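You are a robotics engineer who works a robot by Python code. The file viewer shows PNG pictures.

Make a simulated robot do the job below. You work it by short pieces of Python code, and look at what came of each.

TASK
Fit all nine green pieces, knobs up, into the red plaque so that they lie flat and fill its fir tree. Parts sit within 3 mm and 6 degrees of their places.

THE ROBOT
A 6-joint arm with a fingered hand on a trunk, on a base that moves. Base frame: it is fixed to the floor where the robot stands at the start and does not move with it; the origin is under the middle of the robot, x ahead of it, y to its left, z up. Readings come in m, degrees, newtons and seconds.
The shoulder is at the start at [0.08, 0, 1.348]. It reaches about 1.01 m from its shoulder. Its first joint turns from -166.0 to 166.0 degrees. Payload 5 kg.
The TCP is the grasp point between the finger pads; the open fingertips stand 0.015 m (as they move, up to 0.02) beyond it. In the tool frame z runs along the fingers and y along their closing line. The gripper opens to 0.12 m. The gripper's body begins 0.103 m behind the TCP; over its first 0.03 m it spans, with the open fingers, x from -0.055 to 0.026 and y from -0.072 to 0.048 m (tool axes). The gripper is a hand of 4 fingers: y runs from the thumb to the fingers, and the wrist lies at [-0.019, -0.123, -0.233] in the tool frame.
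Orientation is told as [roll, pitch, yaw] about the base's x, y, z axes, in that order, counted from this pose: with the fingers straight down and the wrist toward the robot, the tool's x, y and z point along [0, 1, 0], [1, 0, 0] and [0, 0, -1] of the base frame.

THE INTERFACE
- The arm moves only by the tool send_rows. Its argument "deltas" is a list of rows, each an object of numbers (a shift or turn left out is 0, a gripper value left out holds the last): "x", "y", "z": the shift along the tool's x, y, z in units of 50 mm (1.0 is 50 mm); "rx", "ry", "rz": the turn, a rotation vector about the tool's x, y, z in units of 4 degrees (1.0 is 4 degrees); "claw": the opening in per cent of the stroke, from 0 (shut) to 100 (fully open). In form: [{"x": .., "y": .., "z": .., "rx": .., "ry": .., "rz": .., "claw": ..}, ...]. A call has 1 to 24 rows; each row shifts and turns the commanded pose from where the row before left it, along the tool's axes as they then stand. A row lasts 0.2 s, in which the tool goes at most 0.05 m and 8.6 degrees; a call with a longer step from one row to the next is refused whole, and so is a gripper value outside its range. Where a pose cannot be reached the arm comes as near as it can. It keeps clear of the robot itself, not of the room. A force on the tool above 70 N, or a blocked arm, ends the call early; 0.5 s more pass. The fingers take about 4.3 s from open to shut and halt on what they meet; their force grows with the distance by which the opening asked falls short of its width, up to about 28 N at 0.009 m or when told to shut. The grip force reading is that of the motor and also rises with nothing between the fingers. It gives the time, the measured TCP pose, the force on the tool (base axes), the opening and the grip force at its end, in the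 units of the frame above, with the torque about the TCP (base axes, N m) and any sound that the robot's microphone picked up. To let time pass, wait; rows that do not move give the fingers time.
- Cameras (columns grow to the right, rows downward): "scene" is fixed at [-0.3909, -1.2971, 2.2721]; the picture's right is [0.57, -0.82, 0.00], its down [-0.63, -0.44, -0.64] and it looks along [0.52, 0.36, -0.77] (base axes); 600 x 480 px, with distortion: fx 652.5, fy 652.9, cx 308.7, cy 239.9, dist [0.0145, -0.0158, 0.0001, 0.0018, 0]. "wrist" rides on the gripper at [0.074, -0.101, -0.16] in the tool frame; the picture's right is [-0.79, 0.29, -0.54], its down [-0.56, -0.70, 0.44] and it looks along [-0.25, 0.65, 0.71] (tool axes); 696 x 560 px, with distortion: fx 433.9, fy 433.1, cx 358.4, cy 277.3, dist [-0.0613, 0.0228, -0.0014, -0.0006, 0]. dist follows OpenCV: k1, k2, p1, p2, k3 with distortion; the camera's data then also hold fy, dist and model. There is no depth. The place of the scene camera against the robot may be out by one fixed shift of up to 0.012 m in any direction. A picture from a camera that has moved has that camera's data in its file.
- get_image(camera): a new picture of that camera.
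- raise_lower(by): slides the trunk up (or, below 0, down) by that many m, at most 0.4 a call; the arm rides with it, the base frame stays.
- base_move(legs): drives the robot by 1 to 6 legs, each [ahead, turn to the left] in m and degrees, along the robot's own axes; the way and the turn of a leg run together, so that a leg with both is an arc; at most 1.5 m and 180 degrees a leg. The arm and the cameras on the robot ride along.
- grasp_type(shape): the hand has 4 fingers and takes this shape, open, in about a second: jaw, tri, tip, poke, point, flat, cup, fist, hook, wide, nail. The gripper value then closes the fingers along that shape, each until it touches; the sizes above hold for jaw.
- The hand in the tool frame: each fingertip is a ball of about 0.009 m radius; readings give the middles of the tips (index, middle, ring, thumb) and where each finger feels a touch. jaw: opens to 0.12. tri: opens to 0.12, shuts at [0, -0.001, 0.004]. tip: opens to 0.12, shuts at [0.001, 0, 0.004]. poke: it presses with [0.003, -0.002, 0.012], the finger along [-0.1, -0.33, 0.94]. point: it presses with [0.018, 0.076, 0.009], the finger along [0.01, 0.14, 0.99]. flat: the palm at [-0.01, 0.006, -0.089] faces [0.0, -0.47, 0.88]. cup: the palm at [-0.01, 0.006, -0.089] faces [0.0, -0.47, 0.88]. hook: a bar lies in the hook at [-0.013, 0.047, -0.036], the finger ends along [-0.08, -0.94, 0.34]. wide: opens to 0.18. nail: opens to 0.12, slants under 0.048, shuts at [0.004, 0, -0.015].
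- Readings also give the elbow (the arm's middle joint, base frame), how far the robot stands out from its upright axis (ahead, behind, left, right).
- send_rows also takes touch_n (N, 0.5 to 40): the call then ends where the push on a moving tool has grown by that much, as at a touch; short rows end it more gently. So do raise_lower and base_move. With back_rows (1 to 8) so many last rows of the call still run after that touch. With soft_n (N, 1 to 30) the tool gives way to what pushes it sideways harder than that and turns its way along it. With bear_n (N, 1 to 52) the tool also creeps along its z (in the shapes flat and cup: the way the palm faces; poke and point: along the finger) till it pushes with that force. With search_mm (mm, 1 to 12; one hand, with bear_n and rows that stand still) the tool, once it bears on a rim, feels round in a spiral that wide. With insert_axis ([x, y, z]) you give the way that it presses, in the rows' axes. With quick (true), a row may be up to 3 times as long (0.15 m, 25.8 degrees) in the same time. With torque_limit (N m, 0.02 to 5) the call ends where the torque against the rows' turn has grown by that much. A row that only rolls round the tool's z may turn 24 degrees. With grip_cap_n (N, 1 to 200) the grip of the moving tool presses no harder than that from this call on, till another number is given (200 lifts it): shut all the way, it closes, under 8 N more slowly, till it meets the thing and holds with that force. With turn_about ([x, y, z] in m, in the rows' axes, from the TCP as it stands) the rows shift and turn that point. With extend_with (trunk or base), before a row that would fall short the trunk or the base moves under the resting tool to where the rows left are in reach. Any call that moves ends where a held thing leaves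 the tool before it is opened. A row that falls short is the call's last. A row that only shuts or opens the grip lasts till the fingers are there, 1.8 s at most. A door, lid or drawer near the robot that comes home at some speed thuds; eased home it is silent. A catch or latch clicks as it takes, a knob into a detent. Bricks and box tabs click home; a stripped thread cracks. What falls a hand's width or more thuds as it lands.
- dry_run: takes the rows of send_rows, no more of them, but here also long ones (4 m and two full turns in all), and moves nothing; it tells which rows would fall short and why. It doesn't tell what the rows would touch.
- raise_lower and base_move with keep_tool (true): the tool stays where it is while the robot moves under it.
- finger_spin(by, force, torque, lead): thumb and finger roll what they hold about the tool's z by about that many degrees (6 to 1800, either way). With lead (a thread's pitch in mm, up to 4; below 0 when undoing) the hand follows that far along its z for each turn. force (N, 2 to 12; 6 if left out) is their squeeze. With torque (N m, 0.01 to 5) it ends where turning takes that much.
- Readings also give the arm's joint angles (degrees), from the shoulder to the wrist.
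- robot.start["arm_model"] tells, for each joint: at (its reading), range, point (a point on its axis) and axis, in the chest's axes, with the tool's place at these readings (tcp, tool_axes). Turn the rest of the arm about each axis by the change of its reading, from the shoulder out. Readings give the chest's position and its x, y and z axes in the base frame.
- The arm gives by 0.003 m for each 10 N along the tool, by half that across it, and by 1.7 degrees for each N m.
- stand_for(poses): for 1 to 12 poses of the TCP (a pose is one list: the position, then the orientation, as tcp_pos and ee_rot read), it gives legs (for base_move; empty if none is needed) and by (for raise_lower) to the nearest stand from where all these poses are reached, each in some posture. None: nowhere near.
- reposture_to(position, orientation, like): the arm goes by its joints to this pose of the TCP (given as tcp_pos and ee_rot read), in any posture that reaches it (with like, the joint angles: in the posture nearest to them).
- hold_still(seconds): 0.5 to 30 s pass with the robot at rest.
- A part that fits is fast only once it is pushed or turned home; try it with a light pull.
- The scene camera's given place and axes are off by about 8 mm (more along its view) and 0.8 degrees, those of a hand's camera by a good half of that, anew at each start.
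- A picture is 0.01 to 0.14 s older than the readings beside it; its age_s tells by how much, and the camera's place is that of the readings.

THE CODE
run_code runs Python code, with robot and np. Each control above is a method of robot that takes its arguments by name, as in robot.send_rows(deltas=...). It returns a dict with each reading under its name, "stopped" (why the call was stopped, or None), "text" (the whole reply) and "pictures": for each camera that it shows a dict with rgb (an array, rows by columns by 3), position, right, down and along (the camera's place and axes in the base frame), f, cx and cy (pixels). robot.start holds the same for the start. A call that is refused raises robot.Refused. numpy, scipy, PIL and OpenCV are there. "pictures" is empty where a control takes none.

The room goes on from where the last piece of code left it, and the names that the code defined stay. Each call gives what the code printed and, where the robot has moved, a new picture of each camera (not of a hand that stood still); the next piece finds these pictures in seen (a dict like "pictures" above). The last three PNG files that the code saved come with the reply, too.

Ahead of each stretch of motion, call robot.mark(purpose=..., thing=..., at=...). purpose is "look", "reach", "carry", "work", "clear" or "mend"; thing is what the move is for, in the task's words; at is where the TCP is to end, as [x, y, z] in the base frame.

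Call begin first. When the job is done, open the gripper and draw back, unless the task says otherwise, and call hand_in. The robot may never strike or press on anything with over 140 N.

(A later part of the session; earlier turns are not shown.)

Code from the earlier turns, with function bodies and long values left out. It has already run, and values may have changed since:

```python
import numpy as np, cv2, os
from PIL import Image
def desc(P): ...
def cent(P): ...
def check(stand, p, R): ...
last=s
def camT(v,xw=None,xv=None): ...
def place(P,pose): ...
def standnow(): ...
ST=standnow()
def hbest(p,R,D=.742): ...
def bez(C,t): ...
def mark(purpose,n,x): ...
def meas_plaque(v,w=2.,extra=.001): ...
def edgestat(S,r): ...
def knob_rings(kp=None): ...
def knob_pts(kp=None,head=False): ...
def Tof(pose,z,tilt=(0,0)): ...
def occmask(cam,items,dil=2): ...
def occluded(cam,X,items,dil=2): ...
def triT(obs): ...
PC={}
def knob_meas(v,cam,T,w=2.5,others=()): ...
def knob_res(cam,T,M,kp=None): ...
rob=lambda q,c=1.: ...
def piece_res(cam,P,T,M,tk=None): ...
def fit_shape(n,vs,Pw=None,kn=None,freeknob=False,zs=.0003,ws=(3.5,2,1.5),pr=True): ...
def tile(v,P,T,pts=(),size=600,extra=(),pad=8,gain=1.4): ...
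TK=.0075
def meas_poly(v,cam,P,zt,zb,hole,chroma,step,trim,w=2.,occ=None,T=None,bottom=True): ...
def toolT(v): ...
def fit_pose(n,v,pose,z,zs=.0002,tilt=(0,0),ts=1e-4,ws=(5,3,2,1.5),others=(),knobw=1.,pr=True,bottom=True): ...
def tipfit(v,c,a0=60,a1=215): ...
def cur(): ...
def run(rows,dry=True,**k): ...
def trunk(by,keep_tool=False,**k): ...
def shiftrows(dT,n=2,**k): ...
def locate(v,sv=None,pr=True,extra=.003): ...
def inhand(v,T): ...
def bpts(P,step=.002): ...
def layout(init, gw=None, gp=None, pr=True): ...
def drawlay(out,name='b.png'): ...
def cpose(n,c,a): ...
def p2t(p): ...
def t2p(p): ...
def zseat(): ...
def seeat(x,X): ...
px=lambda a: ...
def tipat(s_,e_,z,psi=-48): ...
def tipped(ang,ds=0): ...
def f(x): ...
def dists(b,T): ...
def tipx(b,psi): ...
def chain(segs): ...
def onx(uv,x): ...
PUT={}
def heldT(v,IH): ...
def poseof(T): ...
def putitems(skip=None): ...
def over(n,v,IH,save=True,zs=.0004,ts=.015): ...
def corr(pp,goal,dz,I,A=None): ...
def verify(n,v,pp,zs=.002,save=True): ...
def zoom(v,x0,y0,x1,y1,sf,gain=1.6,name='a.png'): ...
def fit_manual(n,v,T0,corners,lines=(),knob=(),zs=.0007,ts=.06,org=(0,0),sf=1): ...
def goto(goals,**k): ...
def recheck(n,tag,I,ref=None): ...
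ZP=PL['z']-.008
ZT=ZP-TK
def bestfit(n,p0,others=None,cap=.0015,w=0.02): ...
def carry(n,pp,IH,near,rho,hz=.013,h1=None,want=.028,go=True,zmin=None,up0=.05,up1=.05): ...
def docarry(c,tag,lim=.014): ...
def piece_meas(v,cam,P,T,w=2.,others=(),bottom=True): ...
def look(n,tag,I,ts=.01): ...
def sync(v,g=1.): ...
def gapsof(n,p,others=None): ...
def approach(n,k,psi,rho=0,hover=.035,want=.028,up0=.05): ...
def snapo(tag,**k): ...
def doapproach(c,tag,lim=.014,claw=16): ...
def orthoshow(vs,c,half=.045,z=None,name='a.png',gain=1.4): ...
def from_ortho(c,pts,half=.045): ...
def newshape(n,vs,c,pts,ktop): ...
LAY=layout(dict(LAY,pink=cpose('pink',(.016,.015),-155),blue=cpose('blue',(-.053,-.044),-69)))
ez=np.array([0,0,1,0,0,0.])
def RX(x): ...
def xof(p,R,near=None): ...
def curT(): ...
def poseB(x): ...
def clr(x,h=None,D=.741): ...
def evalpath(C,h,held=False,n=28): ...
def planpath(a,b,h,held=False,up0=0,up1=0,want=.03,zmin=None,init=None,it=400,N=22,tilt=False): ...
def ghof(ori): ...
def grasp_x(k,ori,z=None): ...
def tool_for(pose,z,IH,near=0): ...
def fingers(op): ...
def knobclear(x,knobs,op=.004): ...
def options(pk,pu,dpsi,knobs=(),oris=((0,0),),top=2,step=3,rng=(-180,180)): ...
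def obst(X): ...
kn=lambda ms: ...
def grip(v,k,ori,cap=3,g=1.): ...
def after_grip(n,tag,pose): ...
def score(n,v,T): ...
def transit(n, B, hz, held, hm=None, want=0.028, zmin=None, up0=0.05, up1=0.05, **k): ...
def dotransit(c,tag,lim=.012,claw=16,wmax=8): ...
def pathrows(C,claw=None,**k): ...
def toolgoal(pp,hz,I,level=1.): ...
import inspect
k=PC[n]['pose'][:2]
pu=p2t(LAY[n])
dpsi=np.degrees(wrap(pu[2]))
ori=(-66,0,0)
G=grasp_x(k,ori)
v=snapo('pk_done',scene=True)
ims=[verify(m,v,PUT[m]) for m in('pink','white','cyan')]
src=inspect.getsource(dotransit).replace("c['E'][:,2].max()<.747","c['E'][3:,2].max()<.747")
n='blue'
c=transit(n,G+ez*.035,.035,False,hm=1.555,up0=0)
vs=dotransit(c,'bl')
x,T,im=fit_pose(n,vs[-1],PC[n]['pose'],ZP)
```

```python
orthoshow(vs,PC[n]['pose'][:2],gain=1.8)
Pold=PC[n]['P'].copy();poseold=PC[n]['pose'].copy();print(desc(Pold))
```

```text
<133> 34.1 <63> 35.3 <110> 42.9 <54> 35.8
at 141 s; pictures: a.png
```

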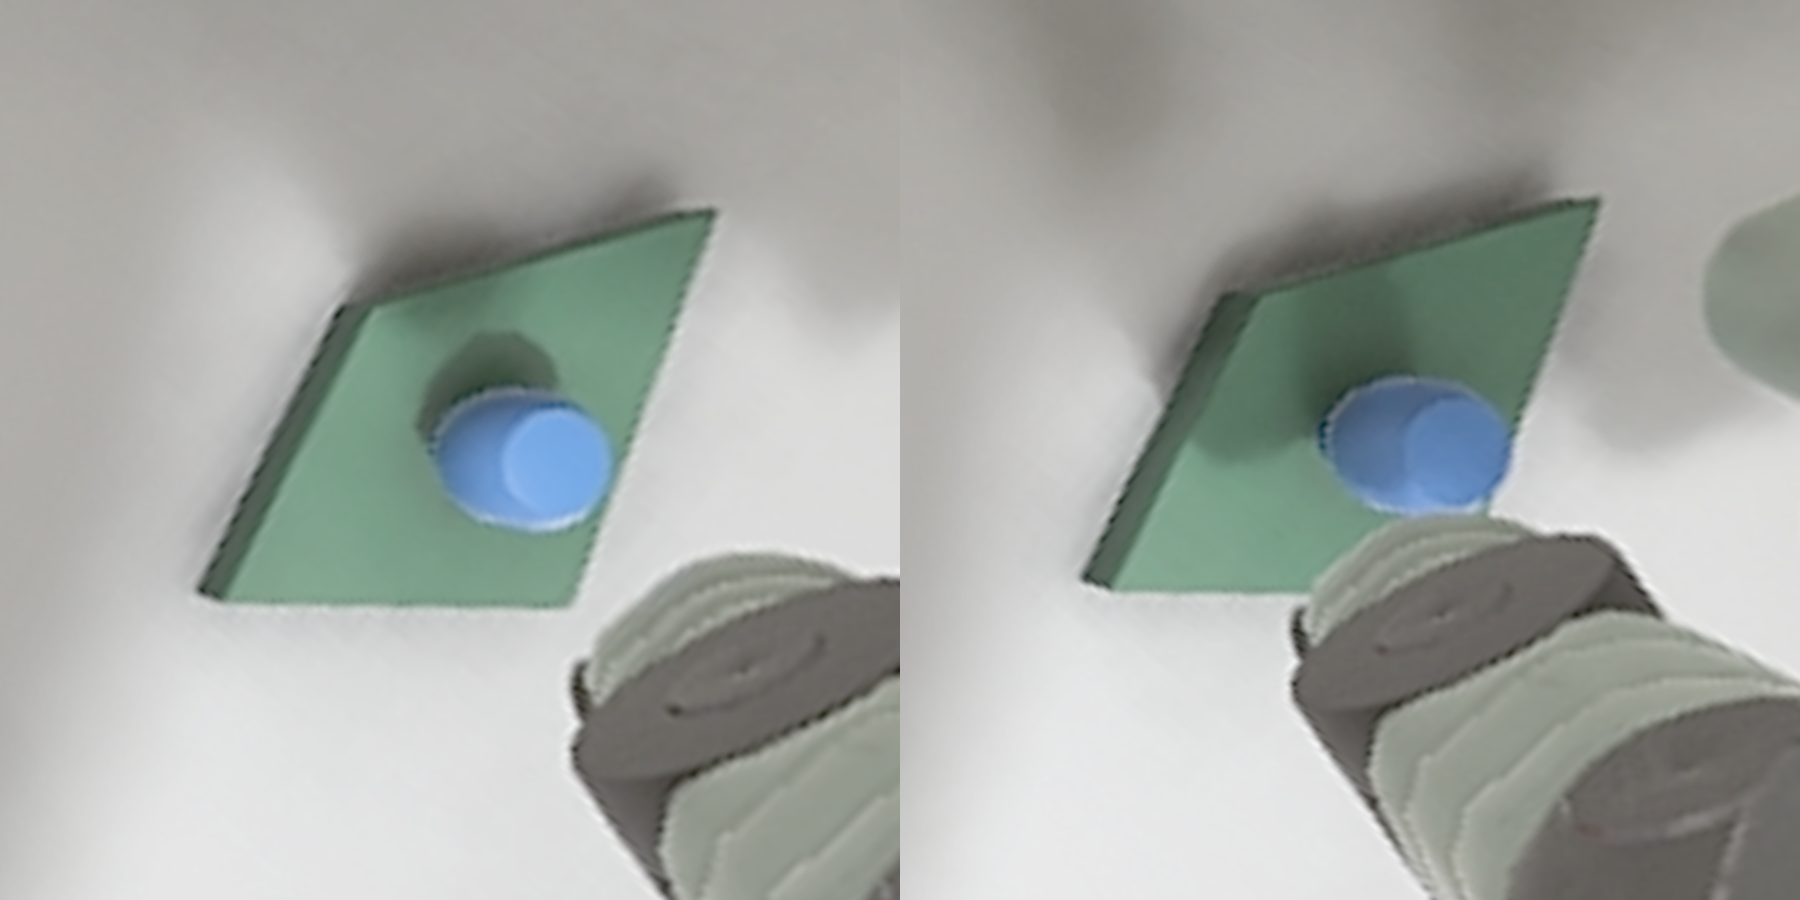

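```python
im=newshape(n,vs,poseold[:2],[(368,312),(224,600),(571,607),(716,213)],(556,459));Image.fromarray(im).save('a.png')
LAY=layout(LAY);print(LAY['blue'])
```

```text
blue knob [ 0.4692 -0.7753] z 0.7898 tk 0.0075  area 1091 <133> 31.3 <64> 34.9 <109> 41.0 <54> 36.2 off [[-1.2, -1.2], [0.0, 0.0]]
gap wall 0.98 piece 0.57
cyan2-white3 0.6 0.5; cyan1-pink1 0.6 0.6; cyan0-T8 1.0 0.9; cyan3-T10 1.0 1.0; cyan4-T9 1.0 1.0; white4-pink0 0.5 0.6; white0-T1 1.0 1.0; white1-T0 1.1 0.8; white2-T10 1.0 1.0; red0-T4 1.0 0.9; red3-T5 0.9 1.0; pink2-T7 1.0 1.0; blue2-T4 1.0 1.0; blue3-T3 1.0 1.0
[-0.0516 -0.0431 -1.2212]
at 141 s; pictures: a.png, b.png
```

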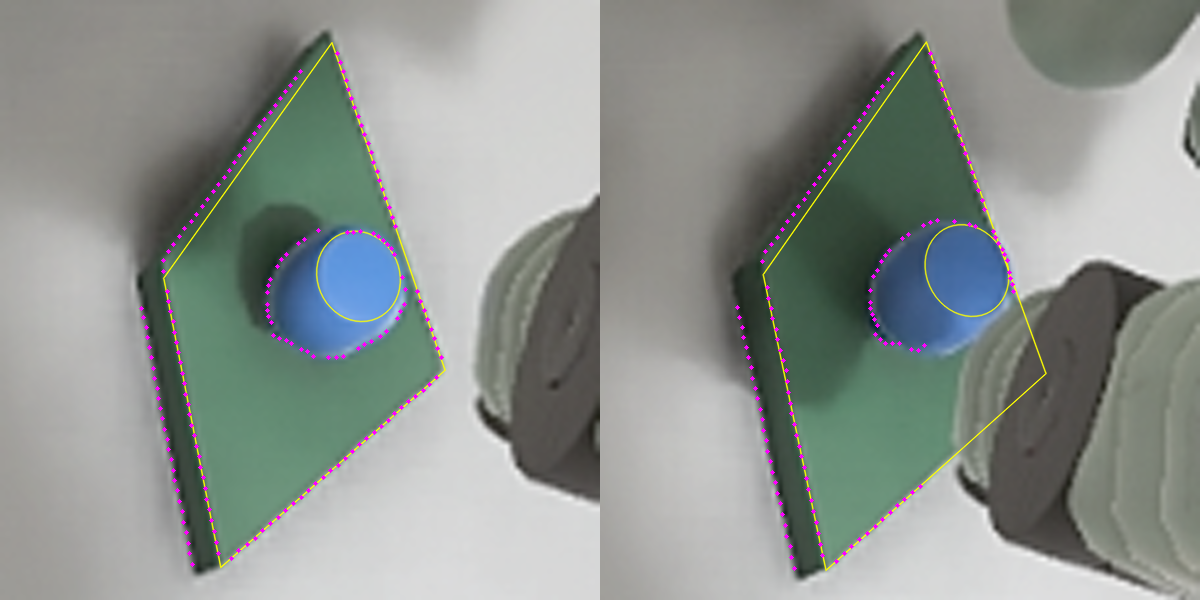

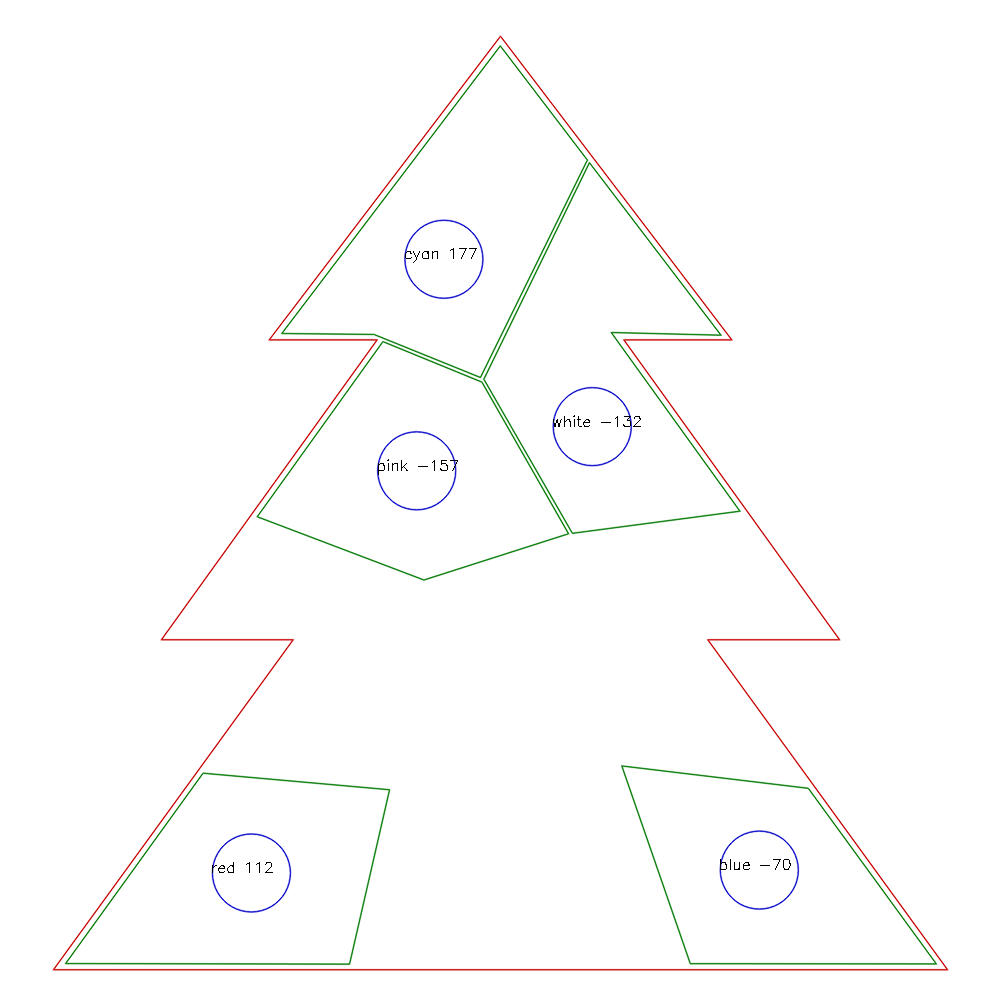

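```python
def offedge(P,i,d0,d1=None):
    d1=d0 if d1 is None else d1;P=P.copy();N=len(P);A,B=P[i],P[(i+1)%N];e=(B-A)/np.linalg.norm(B-A);nn=np.array([e[1],-e[0]])
    ea=A-P[i-1];eb=B-P[(i+2)%N];P[i]=A+ea*d0/(ea@nn);P[(i+1)%N]=B+eb*d1/(eb@nn);return P
P=PC[n]['P'];cam=camT(vs[-1]);Pw=place(P,PC[n]['pose']);e=Pw[0]-Pw[3];e/=np.linalg.norm(e);nn=np.array([e[1],-e[0]]);w=(cam[1][:2]-Pw[3])@nn*TK/(cam[1][2]-ZT);print(w)
PC[n]['P']=offedge(P,3,w);print(desc(PC[n]['P']),cent(PC[n]['P']),[cent(PC[m]['P']) for m in PUT])
LAY=layout(LAY,pr=False);print(LAY['blue'])
Image.fromarray(np.hstack([tile(v,PC[n]['P'],Tof(PC[n]['pose']+np.r_[o,0],ZP)) for v,o in zip(vs,([-.0012,-.0012],[0,0]))])).save('b.png')
k=PC[n]['pose'][:2]
grip(vs[-1],k,ori);v,IH=after_grip(n,'bl_g',PC[n]['pose'])
```

```text
0.0011785662229982835
<133> 32.9 <64> 34.9 <109> 42.5 <54> 36.0 [ 0.0011 -0.0014] [array([0.001 , 0.0005]), array([-0.0051,  0.0018]), array([-0.0045,  0.0075]), array([ 0.0004, -0.0003])]
[-0.0516 -0.0417 -1.2212]
clear 0.02345774617385179 D 0.7419091256062447 jm 27.807099918683637 move [ 0.0028 -0.0003 -0.0352  0.2366  0.2448 -0.0402]
t 143.7 stop None T [ 0.469  -0.7722  0.8061] [  0.1   0.  -66. ] F [0.0, 0.2, -0.2] w 0.0049 g 3.2 q [23.8, 36.1, 0.0, 28.8, -37.6, -42.7, 66.9] chest 1.5243
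   meas-cmd mm [ 0.8  0.3 -0.5]
[[0.0109, 0.0089, 0.0033], [-0.0097, 0.0113, 0.0052], [-0.0328, -0.0083, -0.0704], [0.0003, -0.0127, 0.0026]] [[0.0052, 0.0054, 0.0042], [-0.0062, 0.0064, 0.0052], None, [0.0003, -0.0038, 0.0028]]
bl_g xv [0. 0. 0.] [0. 0. 0.] sd [0.6 0.6 0.6] n 0 0 med 0.00 vis-cmd [ 0.4 -0.3 -1.1]
blue uv [ 0.4693 -0.7751] yaw -4.44 z 0.7897 tilt [ 0.5 -0.2] sd [0.16 0.24 0.44 0.39 0.56 0.6 ] [(0, 0, 26, -0.05), (0, 1, 27, 0.06), (1, 0, 5, -0.05), (3, 1, 3, -0.1)]
in hand [-0.0003  0.0025  0.0158]
at 144 s; pictures: scene, wrist, b.png, a.png
```

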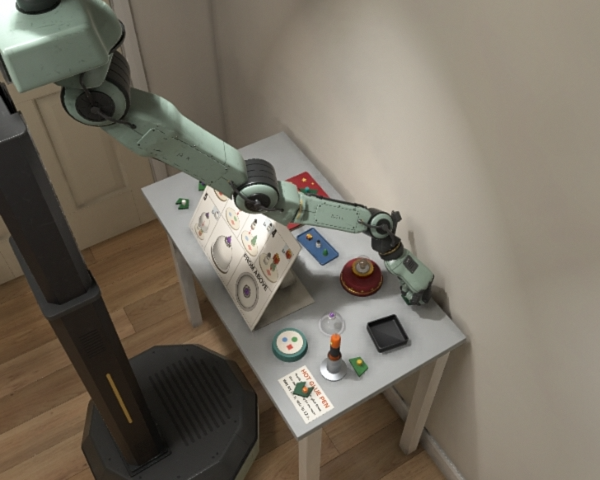

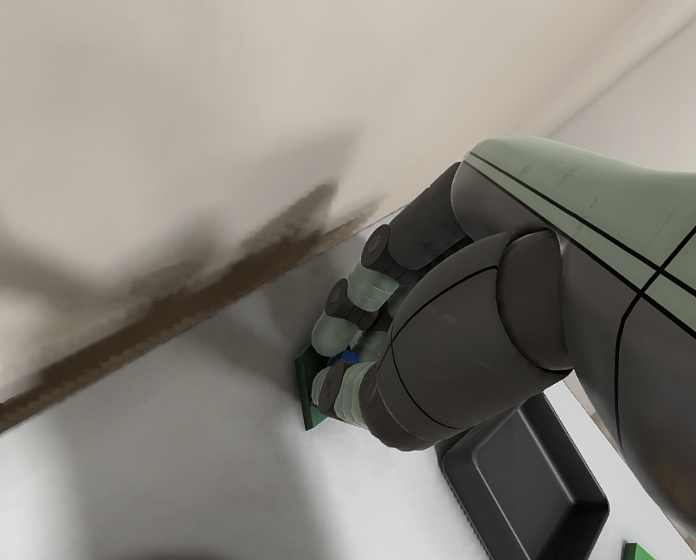

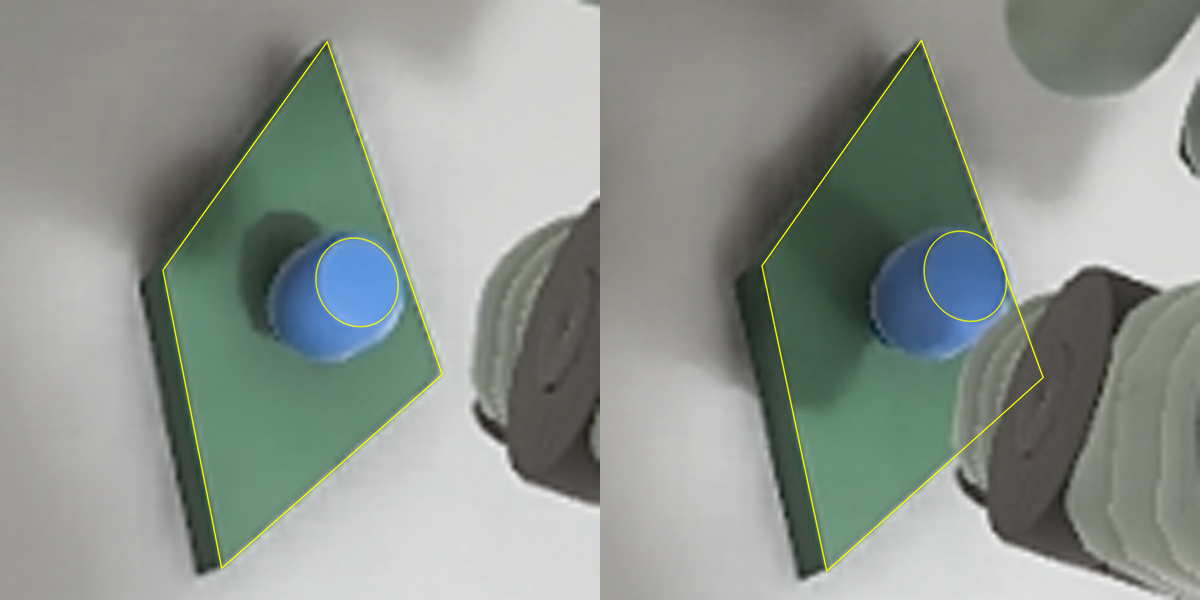

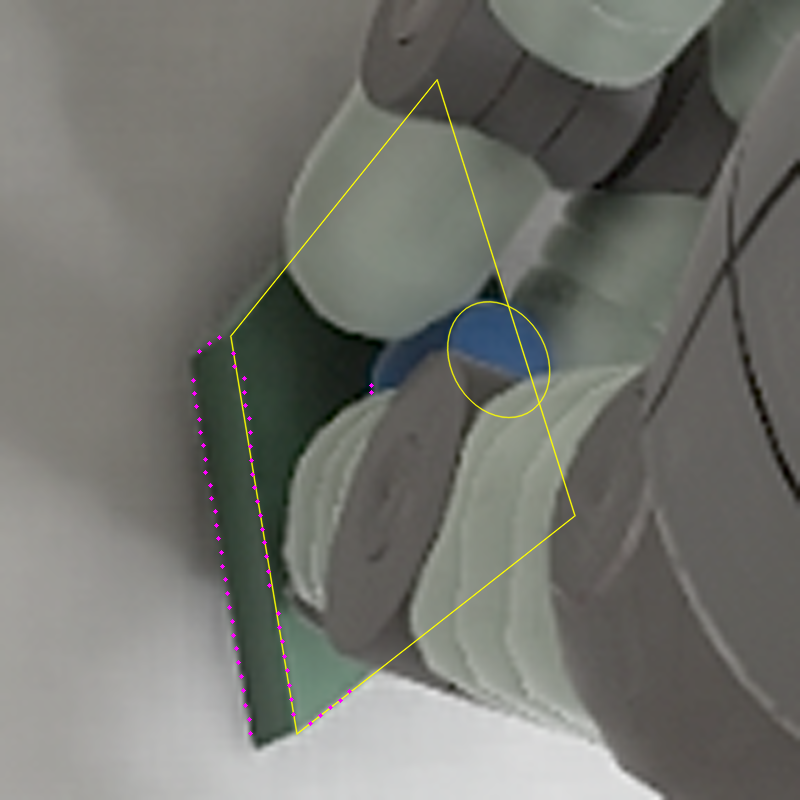

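```python
sync(v,.5);IN=LAY[n]+[.0022,.0042,0];print(gapsof(n,IN))
c=transit(n,tool_for(p2t(IN),zseat()+.013,IH,-135),.013,True)
```

```text
{'T5': 3.16, 'T6': 3.06}
[   0.3323   -0.3406    0.828  -131.1768   -0.3217   -0.3122] h 1.5243 -> 1.5243 -> 1.5243 (0.0349, 'card', 1.524, 14) (0.0332, 'card', 1.524, 10)
path: clear 23 mm (at 0.00), joint margin 4, Dmax 0.7424, zmax 0.963, q7 jump 5
[[   0.468   -0.773    0.806  -65.96     0.01     0.014]
 [   0.465   -0.77     0.845  -64.543   -0.005   -0.001]
 [   0.462   -0.74     0.893  -56.954   -0.044   -0.039]
 [   0.462   -0.672    0.935  -45.978   -0.096   -0.091]
 [   0.457   -0.577    0.96   -40.269   -0.156   -0.149]
 [   0.438   -0.477    0.957  -48.68    -0.215   -0.207]
 [   0.402   -0.397    0.926  -74.596   -0.268   -0.259]
 [   0.358   -0.351    0.874 -110.275   -0.306   -0.297]
 [   0.332   -0.341    0.828 -131.177   -0.322   -0.312]] 24
at 144 s; pictures: none, as the robot has not moved
```

```python
def showpath(C,h,held=True,n=15):
    for t in np.linspace(0,1,n):
        x=bez(C,t);q,d,kk,jm=check((*ST[:3],h),x[:3],RX(x));dh=min((v_[0],k_) for k_,v_ in obst(x[None,:3]-[0,0,.01]).items())
        print(x.round(3),None if q is None else np.degrees(q).round(0),round(d*1000),kk,round(jm),round(dh[0]*1000),dh[1])
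A=curT();B=c['B']
C=[A,A+ez*.06,A+(B-A)*[.1,.3,.3,.25,.3,.3]+ez*.17,A+(B-A)*[.6,.75,.7,.65,.7,.7]+ez*.12,B+ez*.05,B];showpath(C,c['hm'])
```

```text
[  0.468  -0.773   0.806 -65.96    0.01    0.014] [ 24.  36.   0.  29. -38. -43.  67.] 23 wall 27 74 wall
[  0.468  -0.766   0.83  -66.767   0.005   0.009] [ 23.  31.   0.  42. -34. -51.  62.] 22 wall 40 75 wall
[  0.465  -0.748   0.855 -69.083  -0.008  -0.004] [ 21.  28.   0.  52. -32. -59.  62.] 20 wall 50 62 music
[  0.459  -0.72    0.879 -72.736  -0.029  -0.024] [ 18.  25.   0.  61. -33. -67.  64.] 17 wall 48 48 music
[  0.451  -0.684   0.899 -77.531  -0.056  -0.05 ] [ 14.  23.   0.  67. -34. -76.  70.] 14 wall 39 37 music
[  0.441  -0.643   0.914 -83.254  -0.087  -0.081] [  9.  22.   0.  72. -36. -85.  77.] 12 wall 30 25 music
[  0.428  -0.597   0.922 -89.672  -0.121  -0.114] [  4.  22.   0.  74. -37. -93.  85.] 12 wall 22 42 music
[  0.413  -0.55    0.925 -96.53   -0.156  -0.149] [  -2.   22.    0.   74.  -37. -101.   94.] 13 wall 14 76 music
[   0.398   -0.503    0.921 -103.553   -0.191   -0.184] [  -7.   23.    0.   72.  -36. -107.  105.] 17 wall 8 111 music
[   0.382   -0.459    0.913 -110.444   -0.225   -0.217] [ -11.   24.    0.   69.  -33. -112.  116.] 22 wall 3 143 music
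[   0.367   -0.42     0.9   -116.889   -0.256   -0.247] [ -15.   25.    0.   64.  -29. -114.  127.] 29 wall 1 147 card
[   0.353   -0.387    0.883 -122.552   -0.283   -0.274] [ -18.   27.    0.   59.  -24. -115.  137.] 37 wall 0 128 card
[   0.342   -0.362    0.865 -127.075   -0.303   -0.294] [ -20.   29.    0.   52.  -20. -113.  146.] 36 card 2 110 card
[   0.335   -0.346    0.846 -130.083   -0.317   -0.307] [ -21.   31.    0.   46.  -17. -110.  152.] 34 card 5 97 card
[   0.332   -0.341    0.828 -131.177   -0.322   -0.312] [ -21.   33.    0.   38.  -16. -105.  155.] 33 card 10 88 card
at 144 s; pictures: none, as the robot has not moved
```

```python
C=[A,A+ez*.06,A+(B-A)*[.2,.3,.3,.0,.3,.3]+ez*.22,A+(B-A)*[.45,.8,.7,.15,.7,.7]+ez*.10,B+ez*.04,B];showpath(C,c['hm'])
```

```text
[  0.468  -0.773   0.806 -65.96    0.01    0.014] [ 24.  36.   0.  29. -38. -43.  67.] 23 wall 27 74 wall
[  0.467  -0.766   0.832 -65.998   0.005   0.009] [ 23.  31.   0.  43. -33. -51.  60.] 25 wall 41 75 wall
[  0.463  -0.748   0.861 -66.289  -0.008  -0.004] [ 22.  27.   0.  56. -31. -59.  57.] 28 wall 54 62 music
[  0.457  -0.719   0.889 -67.123  -0.029  -0.024] [ 19.  23.   0.  66. -30. -67.  57.] 24 music 48 54 music
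[  0.45   -0.682   0.911 -68.8    -0.056  -0.05 ] [ 15.  20.   0.  74. -31. -74.  59.] 20 music 41 37 music
[  0.44   -0.639   0.926 -71.591  -0.087  -0.081] [ 10.  18.   0.  79. -33. -81.  64.] 32 music 34 35 music
[  0.428  -0.591   0.933 -75.703  -0.121  -0.114] [  4.  17.   0.  82. -35. -88.  71.] 40 wall 27 53 music
[  0.415  -0.543   0.933 -81.245  -0.156  -0.149] [ -2.  17.   0.  82. -37. -95.  80.] 41 wall 20 85 music
[  0.401  -0.496   0.925 -88.186  -0.191  -0.184] [  -8.   18.    0.   80.  -38. -101.   91.] 41 wall 14 120 music
[  0.386  -0.452   0.912 -96.325  -0.225  -0.217] [ -13.   20.    0.   75.  -36. -106.  104.] 38 card 9 149 music
[   0.371   -0.413    0.896 -105.248   -0.256   -0.247] [ -17.   23.    0.   68.  -32. -110.  117.] 35 card 5 150 card
[   0.357   -0.382    0.878 -114.299   -0.283   -0.274] [ -19.   26.    0.   60.  -27. -112.  131.] 34 card 3 129 card
[   0.344   -0.359    0.86  -122.535   -0.303   -0.294] [ -21.   29.    0.   52.  -22. -111.  142.] 33 card 4 111 card
[   0.336   -0.345    0.843 -128.699   -0.317   -0.307] [ -21.   31.    0.   45.  -17. -109.  151.] 33 card 6 96 card
[   0.332   -0.341    0.828 -131.177   -0.322   -0.312] [ -21.   33.    0.   38.  -16. -105.  155.] 33 card 10 88 card
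at 144 s; pictures: none, as the robot has not moved
```

```python
C=[A,A+ez*.08,A+(B-A)*[.15,.28,.3,.0,.3,.3]+ez*.27,A+(B-A)*[.4,.8,.7,.1,.7,.7]+ez*.085,B+ez*.04,B];E=evalpath(C,c['hm'],True,70);print(E[:,0].min(),E[:,1].min(),E[:,2].max())
c.update(C=C,E=E);vs=dotransit(c,'blc');pp,z,I=over(n,vs[-1],IH,ts=.04)
```

```text
0.020506567148052095 3.4574786041198773 0.7423853449913443
t 148.0 stop None T [ 0.3313 -0.3415  0.8273] [  -0.2   -0.6 -131.3] F [0.5, 0.3, 0.1] w 0.0054 g 2.9 q [-21.6, 33.0, 0.0, 38.6, -15.7, -105.8, 154.7] chest 1.5243
   meas-cmd mm [-1.  -0.9 -0.7]
[[0.0112, 0.0094, 0.0048], [-0.0116, 0.0109, 0.0038], [-0.0329, -0.0075, -0.0724], [0.0003, -0.0127, 0.0026]] [[0.005, 0.0045, 0.0038], [-0.0058, 0.0067, 0.0046], None, [-0.0005, -0.004, 0.0028]]
blc_1 xv [-0.04 -0.04  0.02] [ 0.03 -0.57  0.12] sd [0.09 0.11 0.16] n 98 1 med 0.14 vis-cmd [-1.2  0.3  0.6]
blue uv [ 0.3285 -0.342 ] yaw -65.08 z 0.8129 tilt [0.4 0. ] sd [0.24 0.16 0.6  0.39 1.18 0.78] [(0, 0, 20, -0.01), (0, 1, 27, 0.0), (1, 0, 5, 0.02), (3, 0, 4, 0.16), (3, 1, 8, -0.0)]
in plaque [-51.1975 -37.2419] yaw -65.35 height 13.7 gaps {'T5': 0.53, 'T6': 1.88} | slip [-0.37  0.39 -0.06] [ 0.5 -0.3 -4.7]
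at 148 s; pictures: scene, wrist, a.png
```

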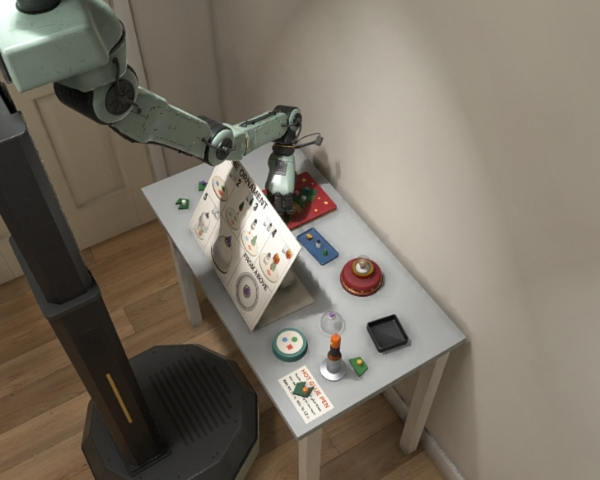

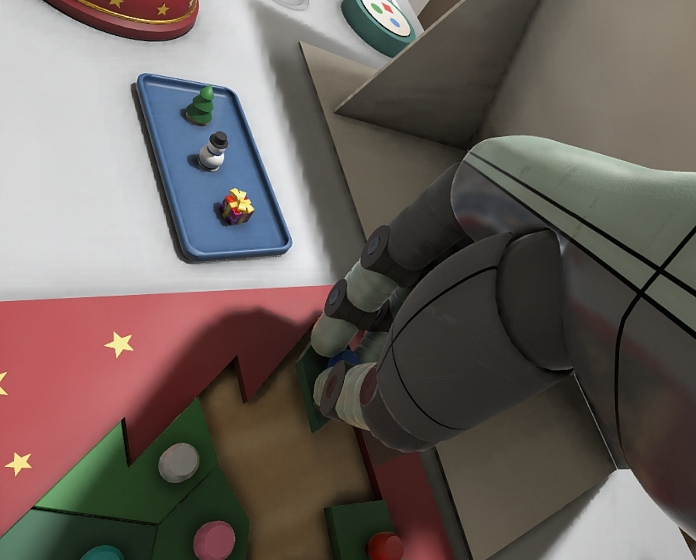

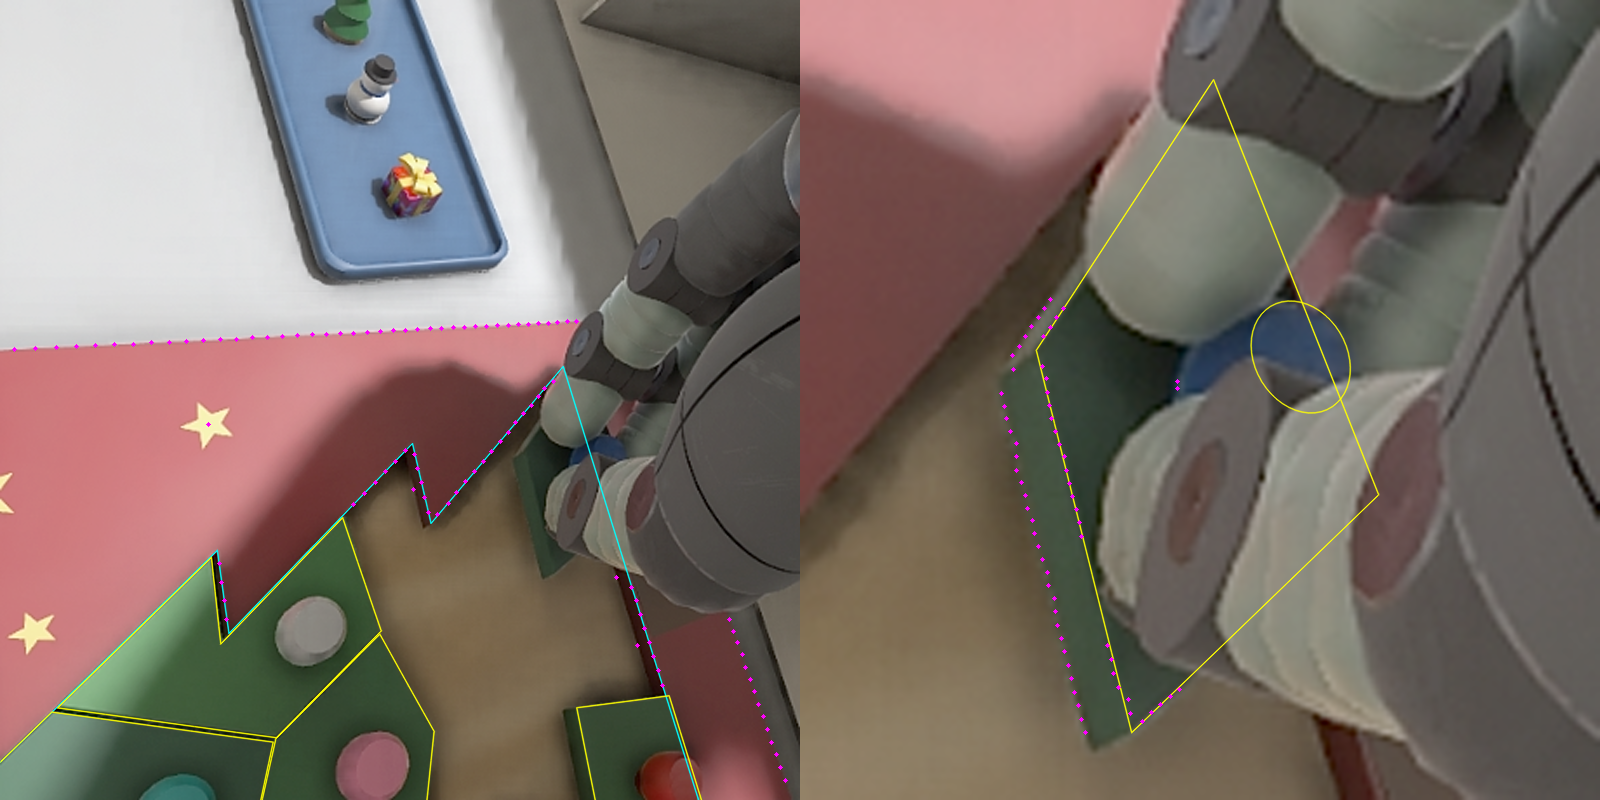

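```python
sync(vs[-1],.7)
goto([(toolgoal(IN,.009,I),.005),(toolgoal(IN,.001,I),.004)],touch_n=4)
v,pp,z,I=look(n,'bl_in',I,.03)
```

```text
t 149.9 stop None T [ 0.3336 -0.3398  0.8151] [  -0.1   -0.5 -135.6] F [0.2, 0.7, 0.1] w 0.0048 g 2.6 q [-20.7, 38.3, 0.0, 26.1, -13.3, -99.6, 159.8] chest 1.5243
   meas-cmd mm [ 0.6  0.8 -0.8]
[[0.005, 0.006, 0.0049], [-0.0056, 0.0071, 0.0044], None, [0.0003, -0.0048, 0.0031]]
bl_in xv [-0.03 -0.05 -0.01] [0.53 0.32 1.07] sd [0.05 0.08 0.11] n 88 2 med 0.16 vis-cmd [ 0.9  1.  -0.1]
blue uv [ 0.3318 -0.3417] yaw -66.86 z 0.8001 tilt [ 0.1 -0.4] sd [0.15 0.13 0.56 0.2  1.1  0.89] [(0, 0, 18, 0.05), (0, 1, 25, 0.01), (1, 0, 4, 0.03), (3, 0, 4, 0.04), (3, 1, 10, -0.02)]
in plaque [-47.9068 -36.8934] yaw -67.13 height 0.9 gaps {'T6': 1.15} | slip [ 0.71 -0.06 -0.02] [ 0.   0.5 -2.5]
at 150 s; pictures: scene, wrist, a.png
```

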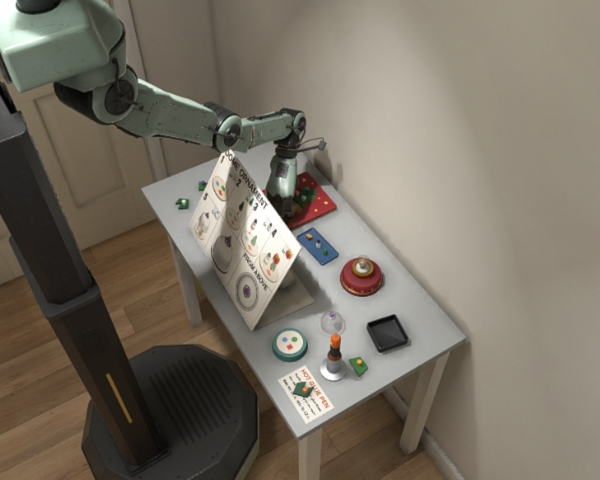

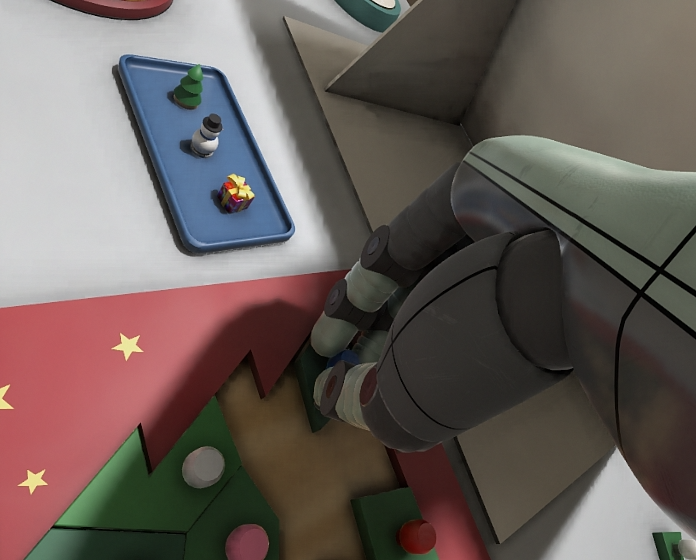

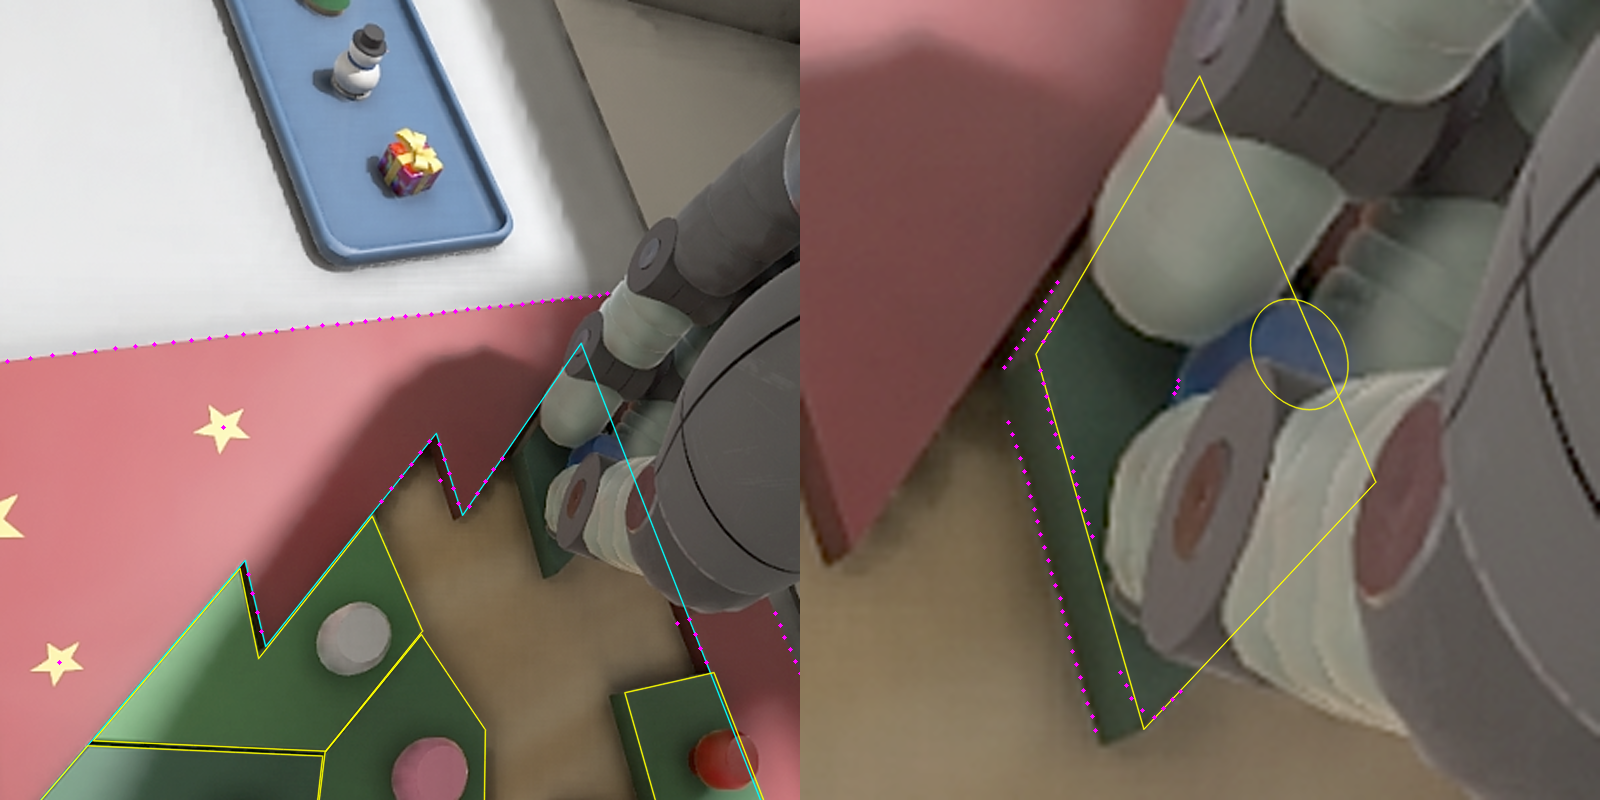

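```python
sync(v,.6)
goto([(toolgoal(LAY[n]+[-.0006,-.0011,0],.0004,I),.003)],touch_n=3)
v,pp,z,I=look(n,'bl_home',I,.03)
```

```text
t 151.2 stop None T [ 0.331  -0.3437  0.8145] [  -0.1   -0.6 -138.2] F [0.4, -0.5, 3.1] w 0.005 g 3.2 q [-19.9, 37.7, 0.0, 27.1, -12.2, -100.4, 161.4] chest 1.5243
   meas-cmd mm [ 1.1  1.9 -0.8]
[[0.0051, 0.006, 0.0049], [-0.0049, 0.0072, 0.0049], None, [-0.0001, -0.0042, 0.0028]]
bl_home xv [-0.02 -0.04  0.03] [ 0.05 -0.03  0.64] sd [0.09 0.1  0.17] n 85 1 med 0.11 vis-cmd [ 0.9  1.2 -0.3]
blue uv [ 0.3283 -0.3461] yaw -69.34 z 0.7992 tilt [0.9 0.7] sd [0.15 0.12 0.54 0.2  1.02 0.84] [(0, 0, 18, 0.07), (0, 1, 27, 0.0), (1, 0, 5, -0.09), (3, 0, 5, 0.2), (3, 1, 10, -0.05)]
in plaque [-51.4072 -41.326 ] yaw -69.61 height 0.1 gaps {'T5': 1.12, 'T6': 0.93} | slip [-0.33 -0.    0.  ] [-0.3 -1.3 -0.3]
at 151 s; pictures: scene, wrist, a.png
```

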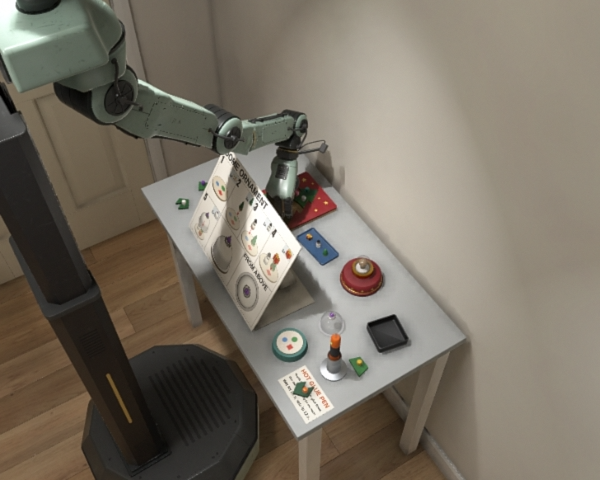

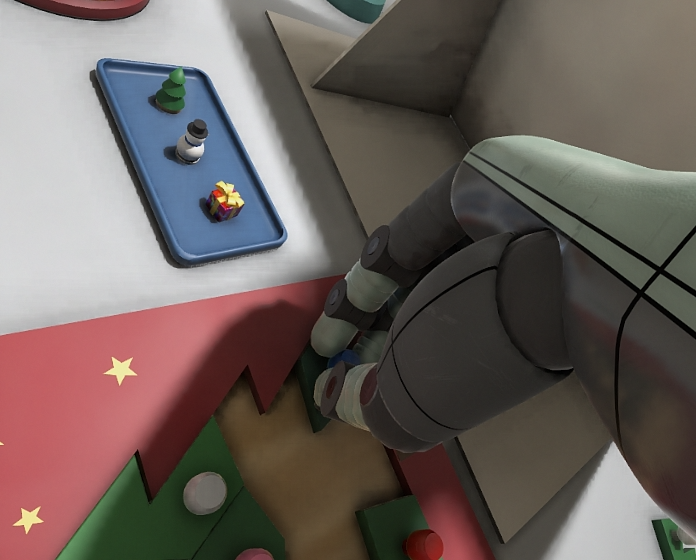

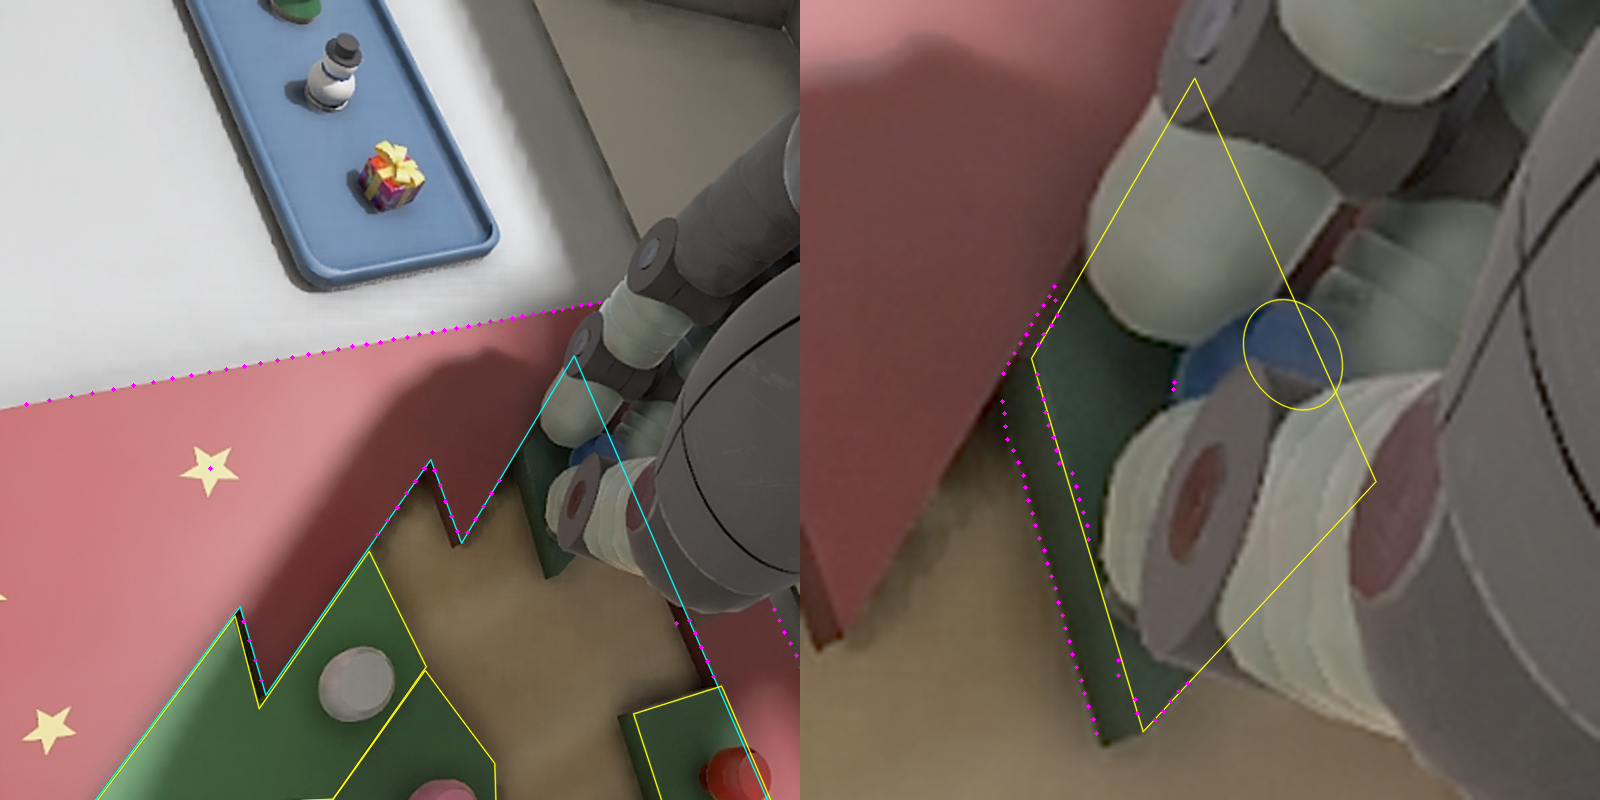

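```python
run(shiftrows([-.0008,-.0013,.0003],2),touch_n=3)
v,pp,z,I=look(n,'bl_home2',I,.03)
```

```text
t 152.0 stop None T [ 0.3304 -0.3461  0.8152] [  -0.1   -0.6 -138.2] F [1.0, -0.4, 1.3] w 0.0049 g 3.0 q [-19.8, 37.0, 0.0, 28.6, -12.3, -101.1, 161.2] chest 1.5242
   meas-cmd mm [ 1.3  0.8 -0.4]
[[0.0052, 0.0059, 0.0049], [-0.0052, 0.0061, 0.0038], None, [-0.0002, -0.0037, 0.0036]]
bl_home2 xv [-0.03 -0.04  0.02] [ 0.23  1.04 -0.08] sd [0.09 0.1  0.17] n 87 1 med 0.13 vis-cmd [ 0.8  1.1 -0.5]
blue uv [ 0.3272 -0.3471] yaw -70.52 z 0.7994 tilt [ 2.5 -0.2] sd [0.16 0.14 0.54 0.2  1.01 0.85] [(0, 0, 17, -0.1), (0, 1, 26, 0.04), (1, 0, 4, -0.0), (3, 0, 4, 0.62), (3, 1, 9, -0.16)]
in plaque [-52.5452 -42.2922] yaw -70.79 height 0.2 gaps {'T5': -0.43, 'T6': 1.0} | slip [-0.48 -0.13 -0.  ] [ 1.6 -0.7  1.2]
at 152 s; pictures: scene, wrist, a.png
```

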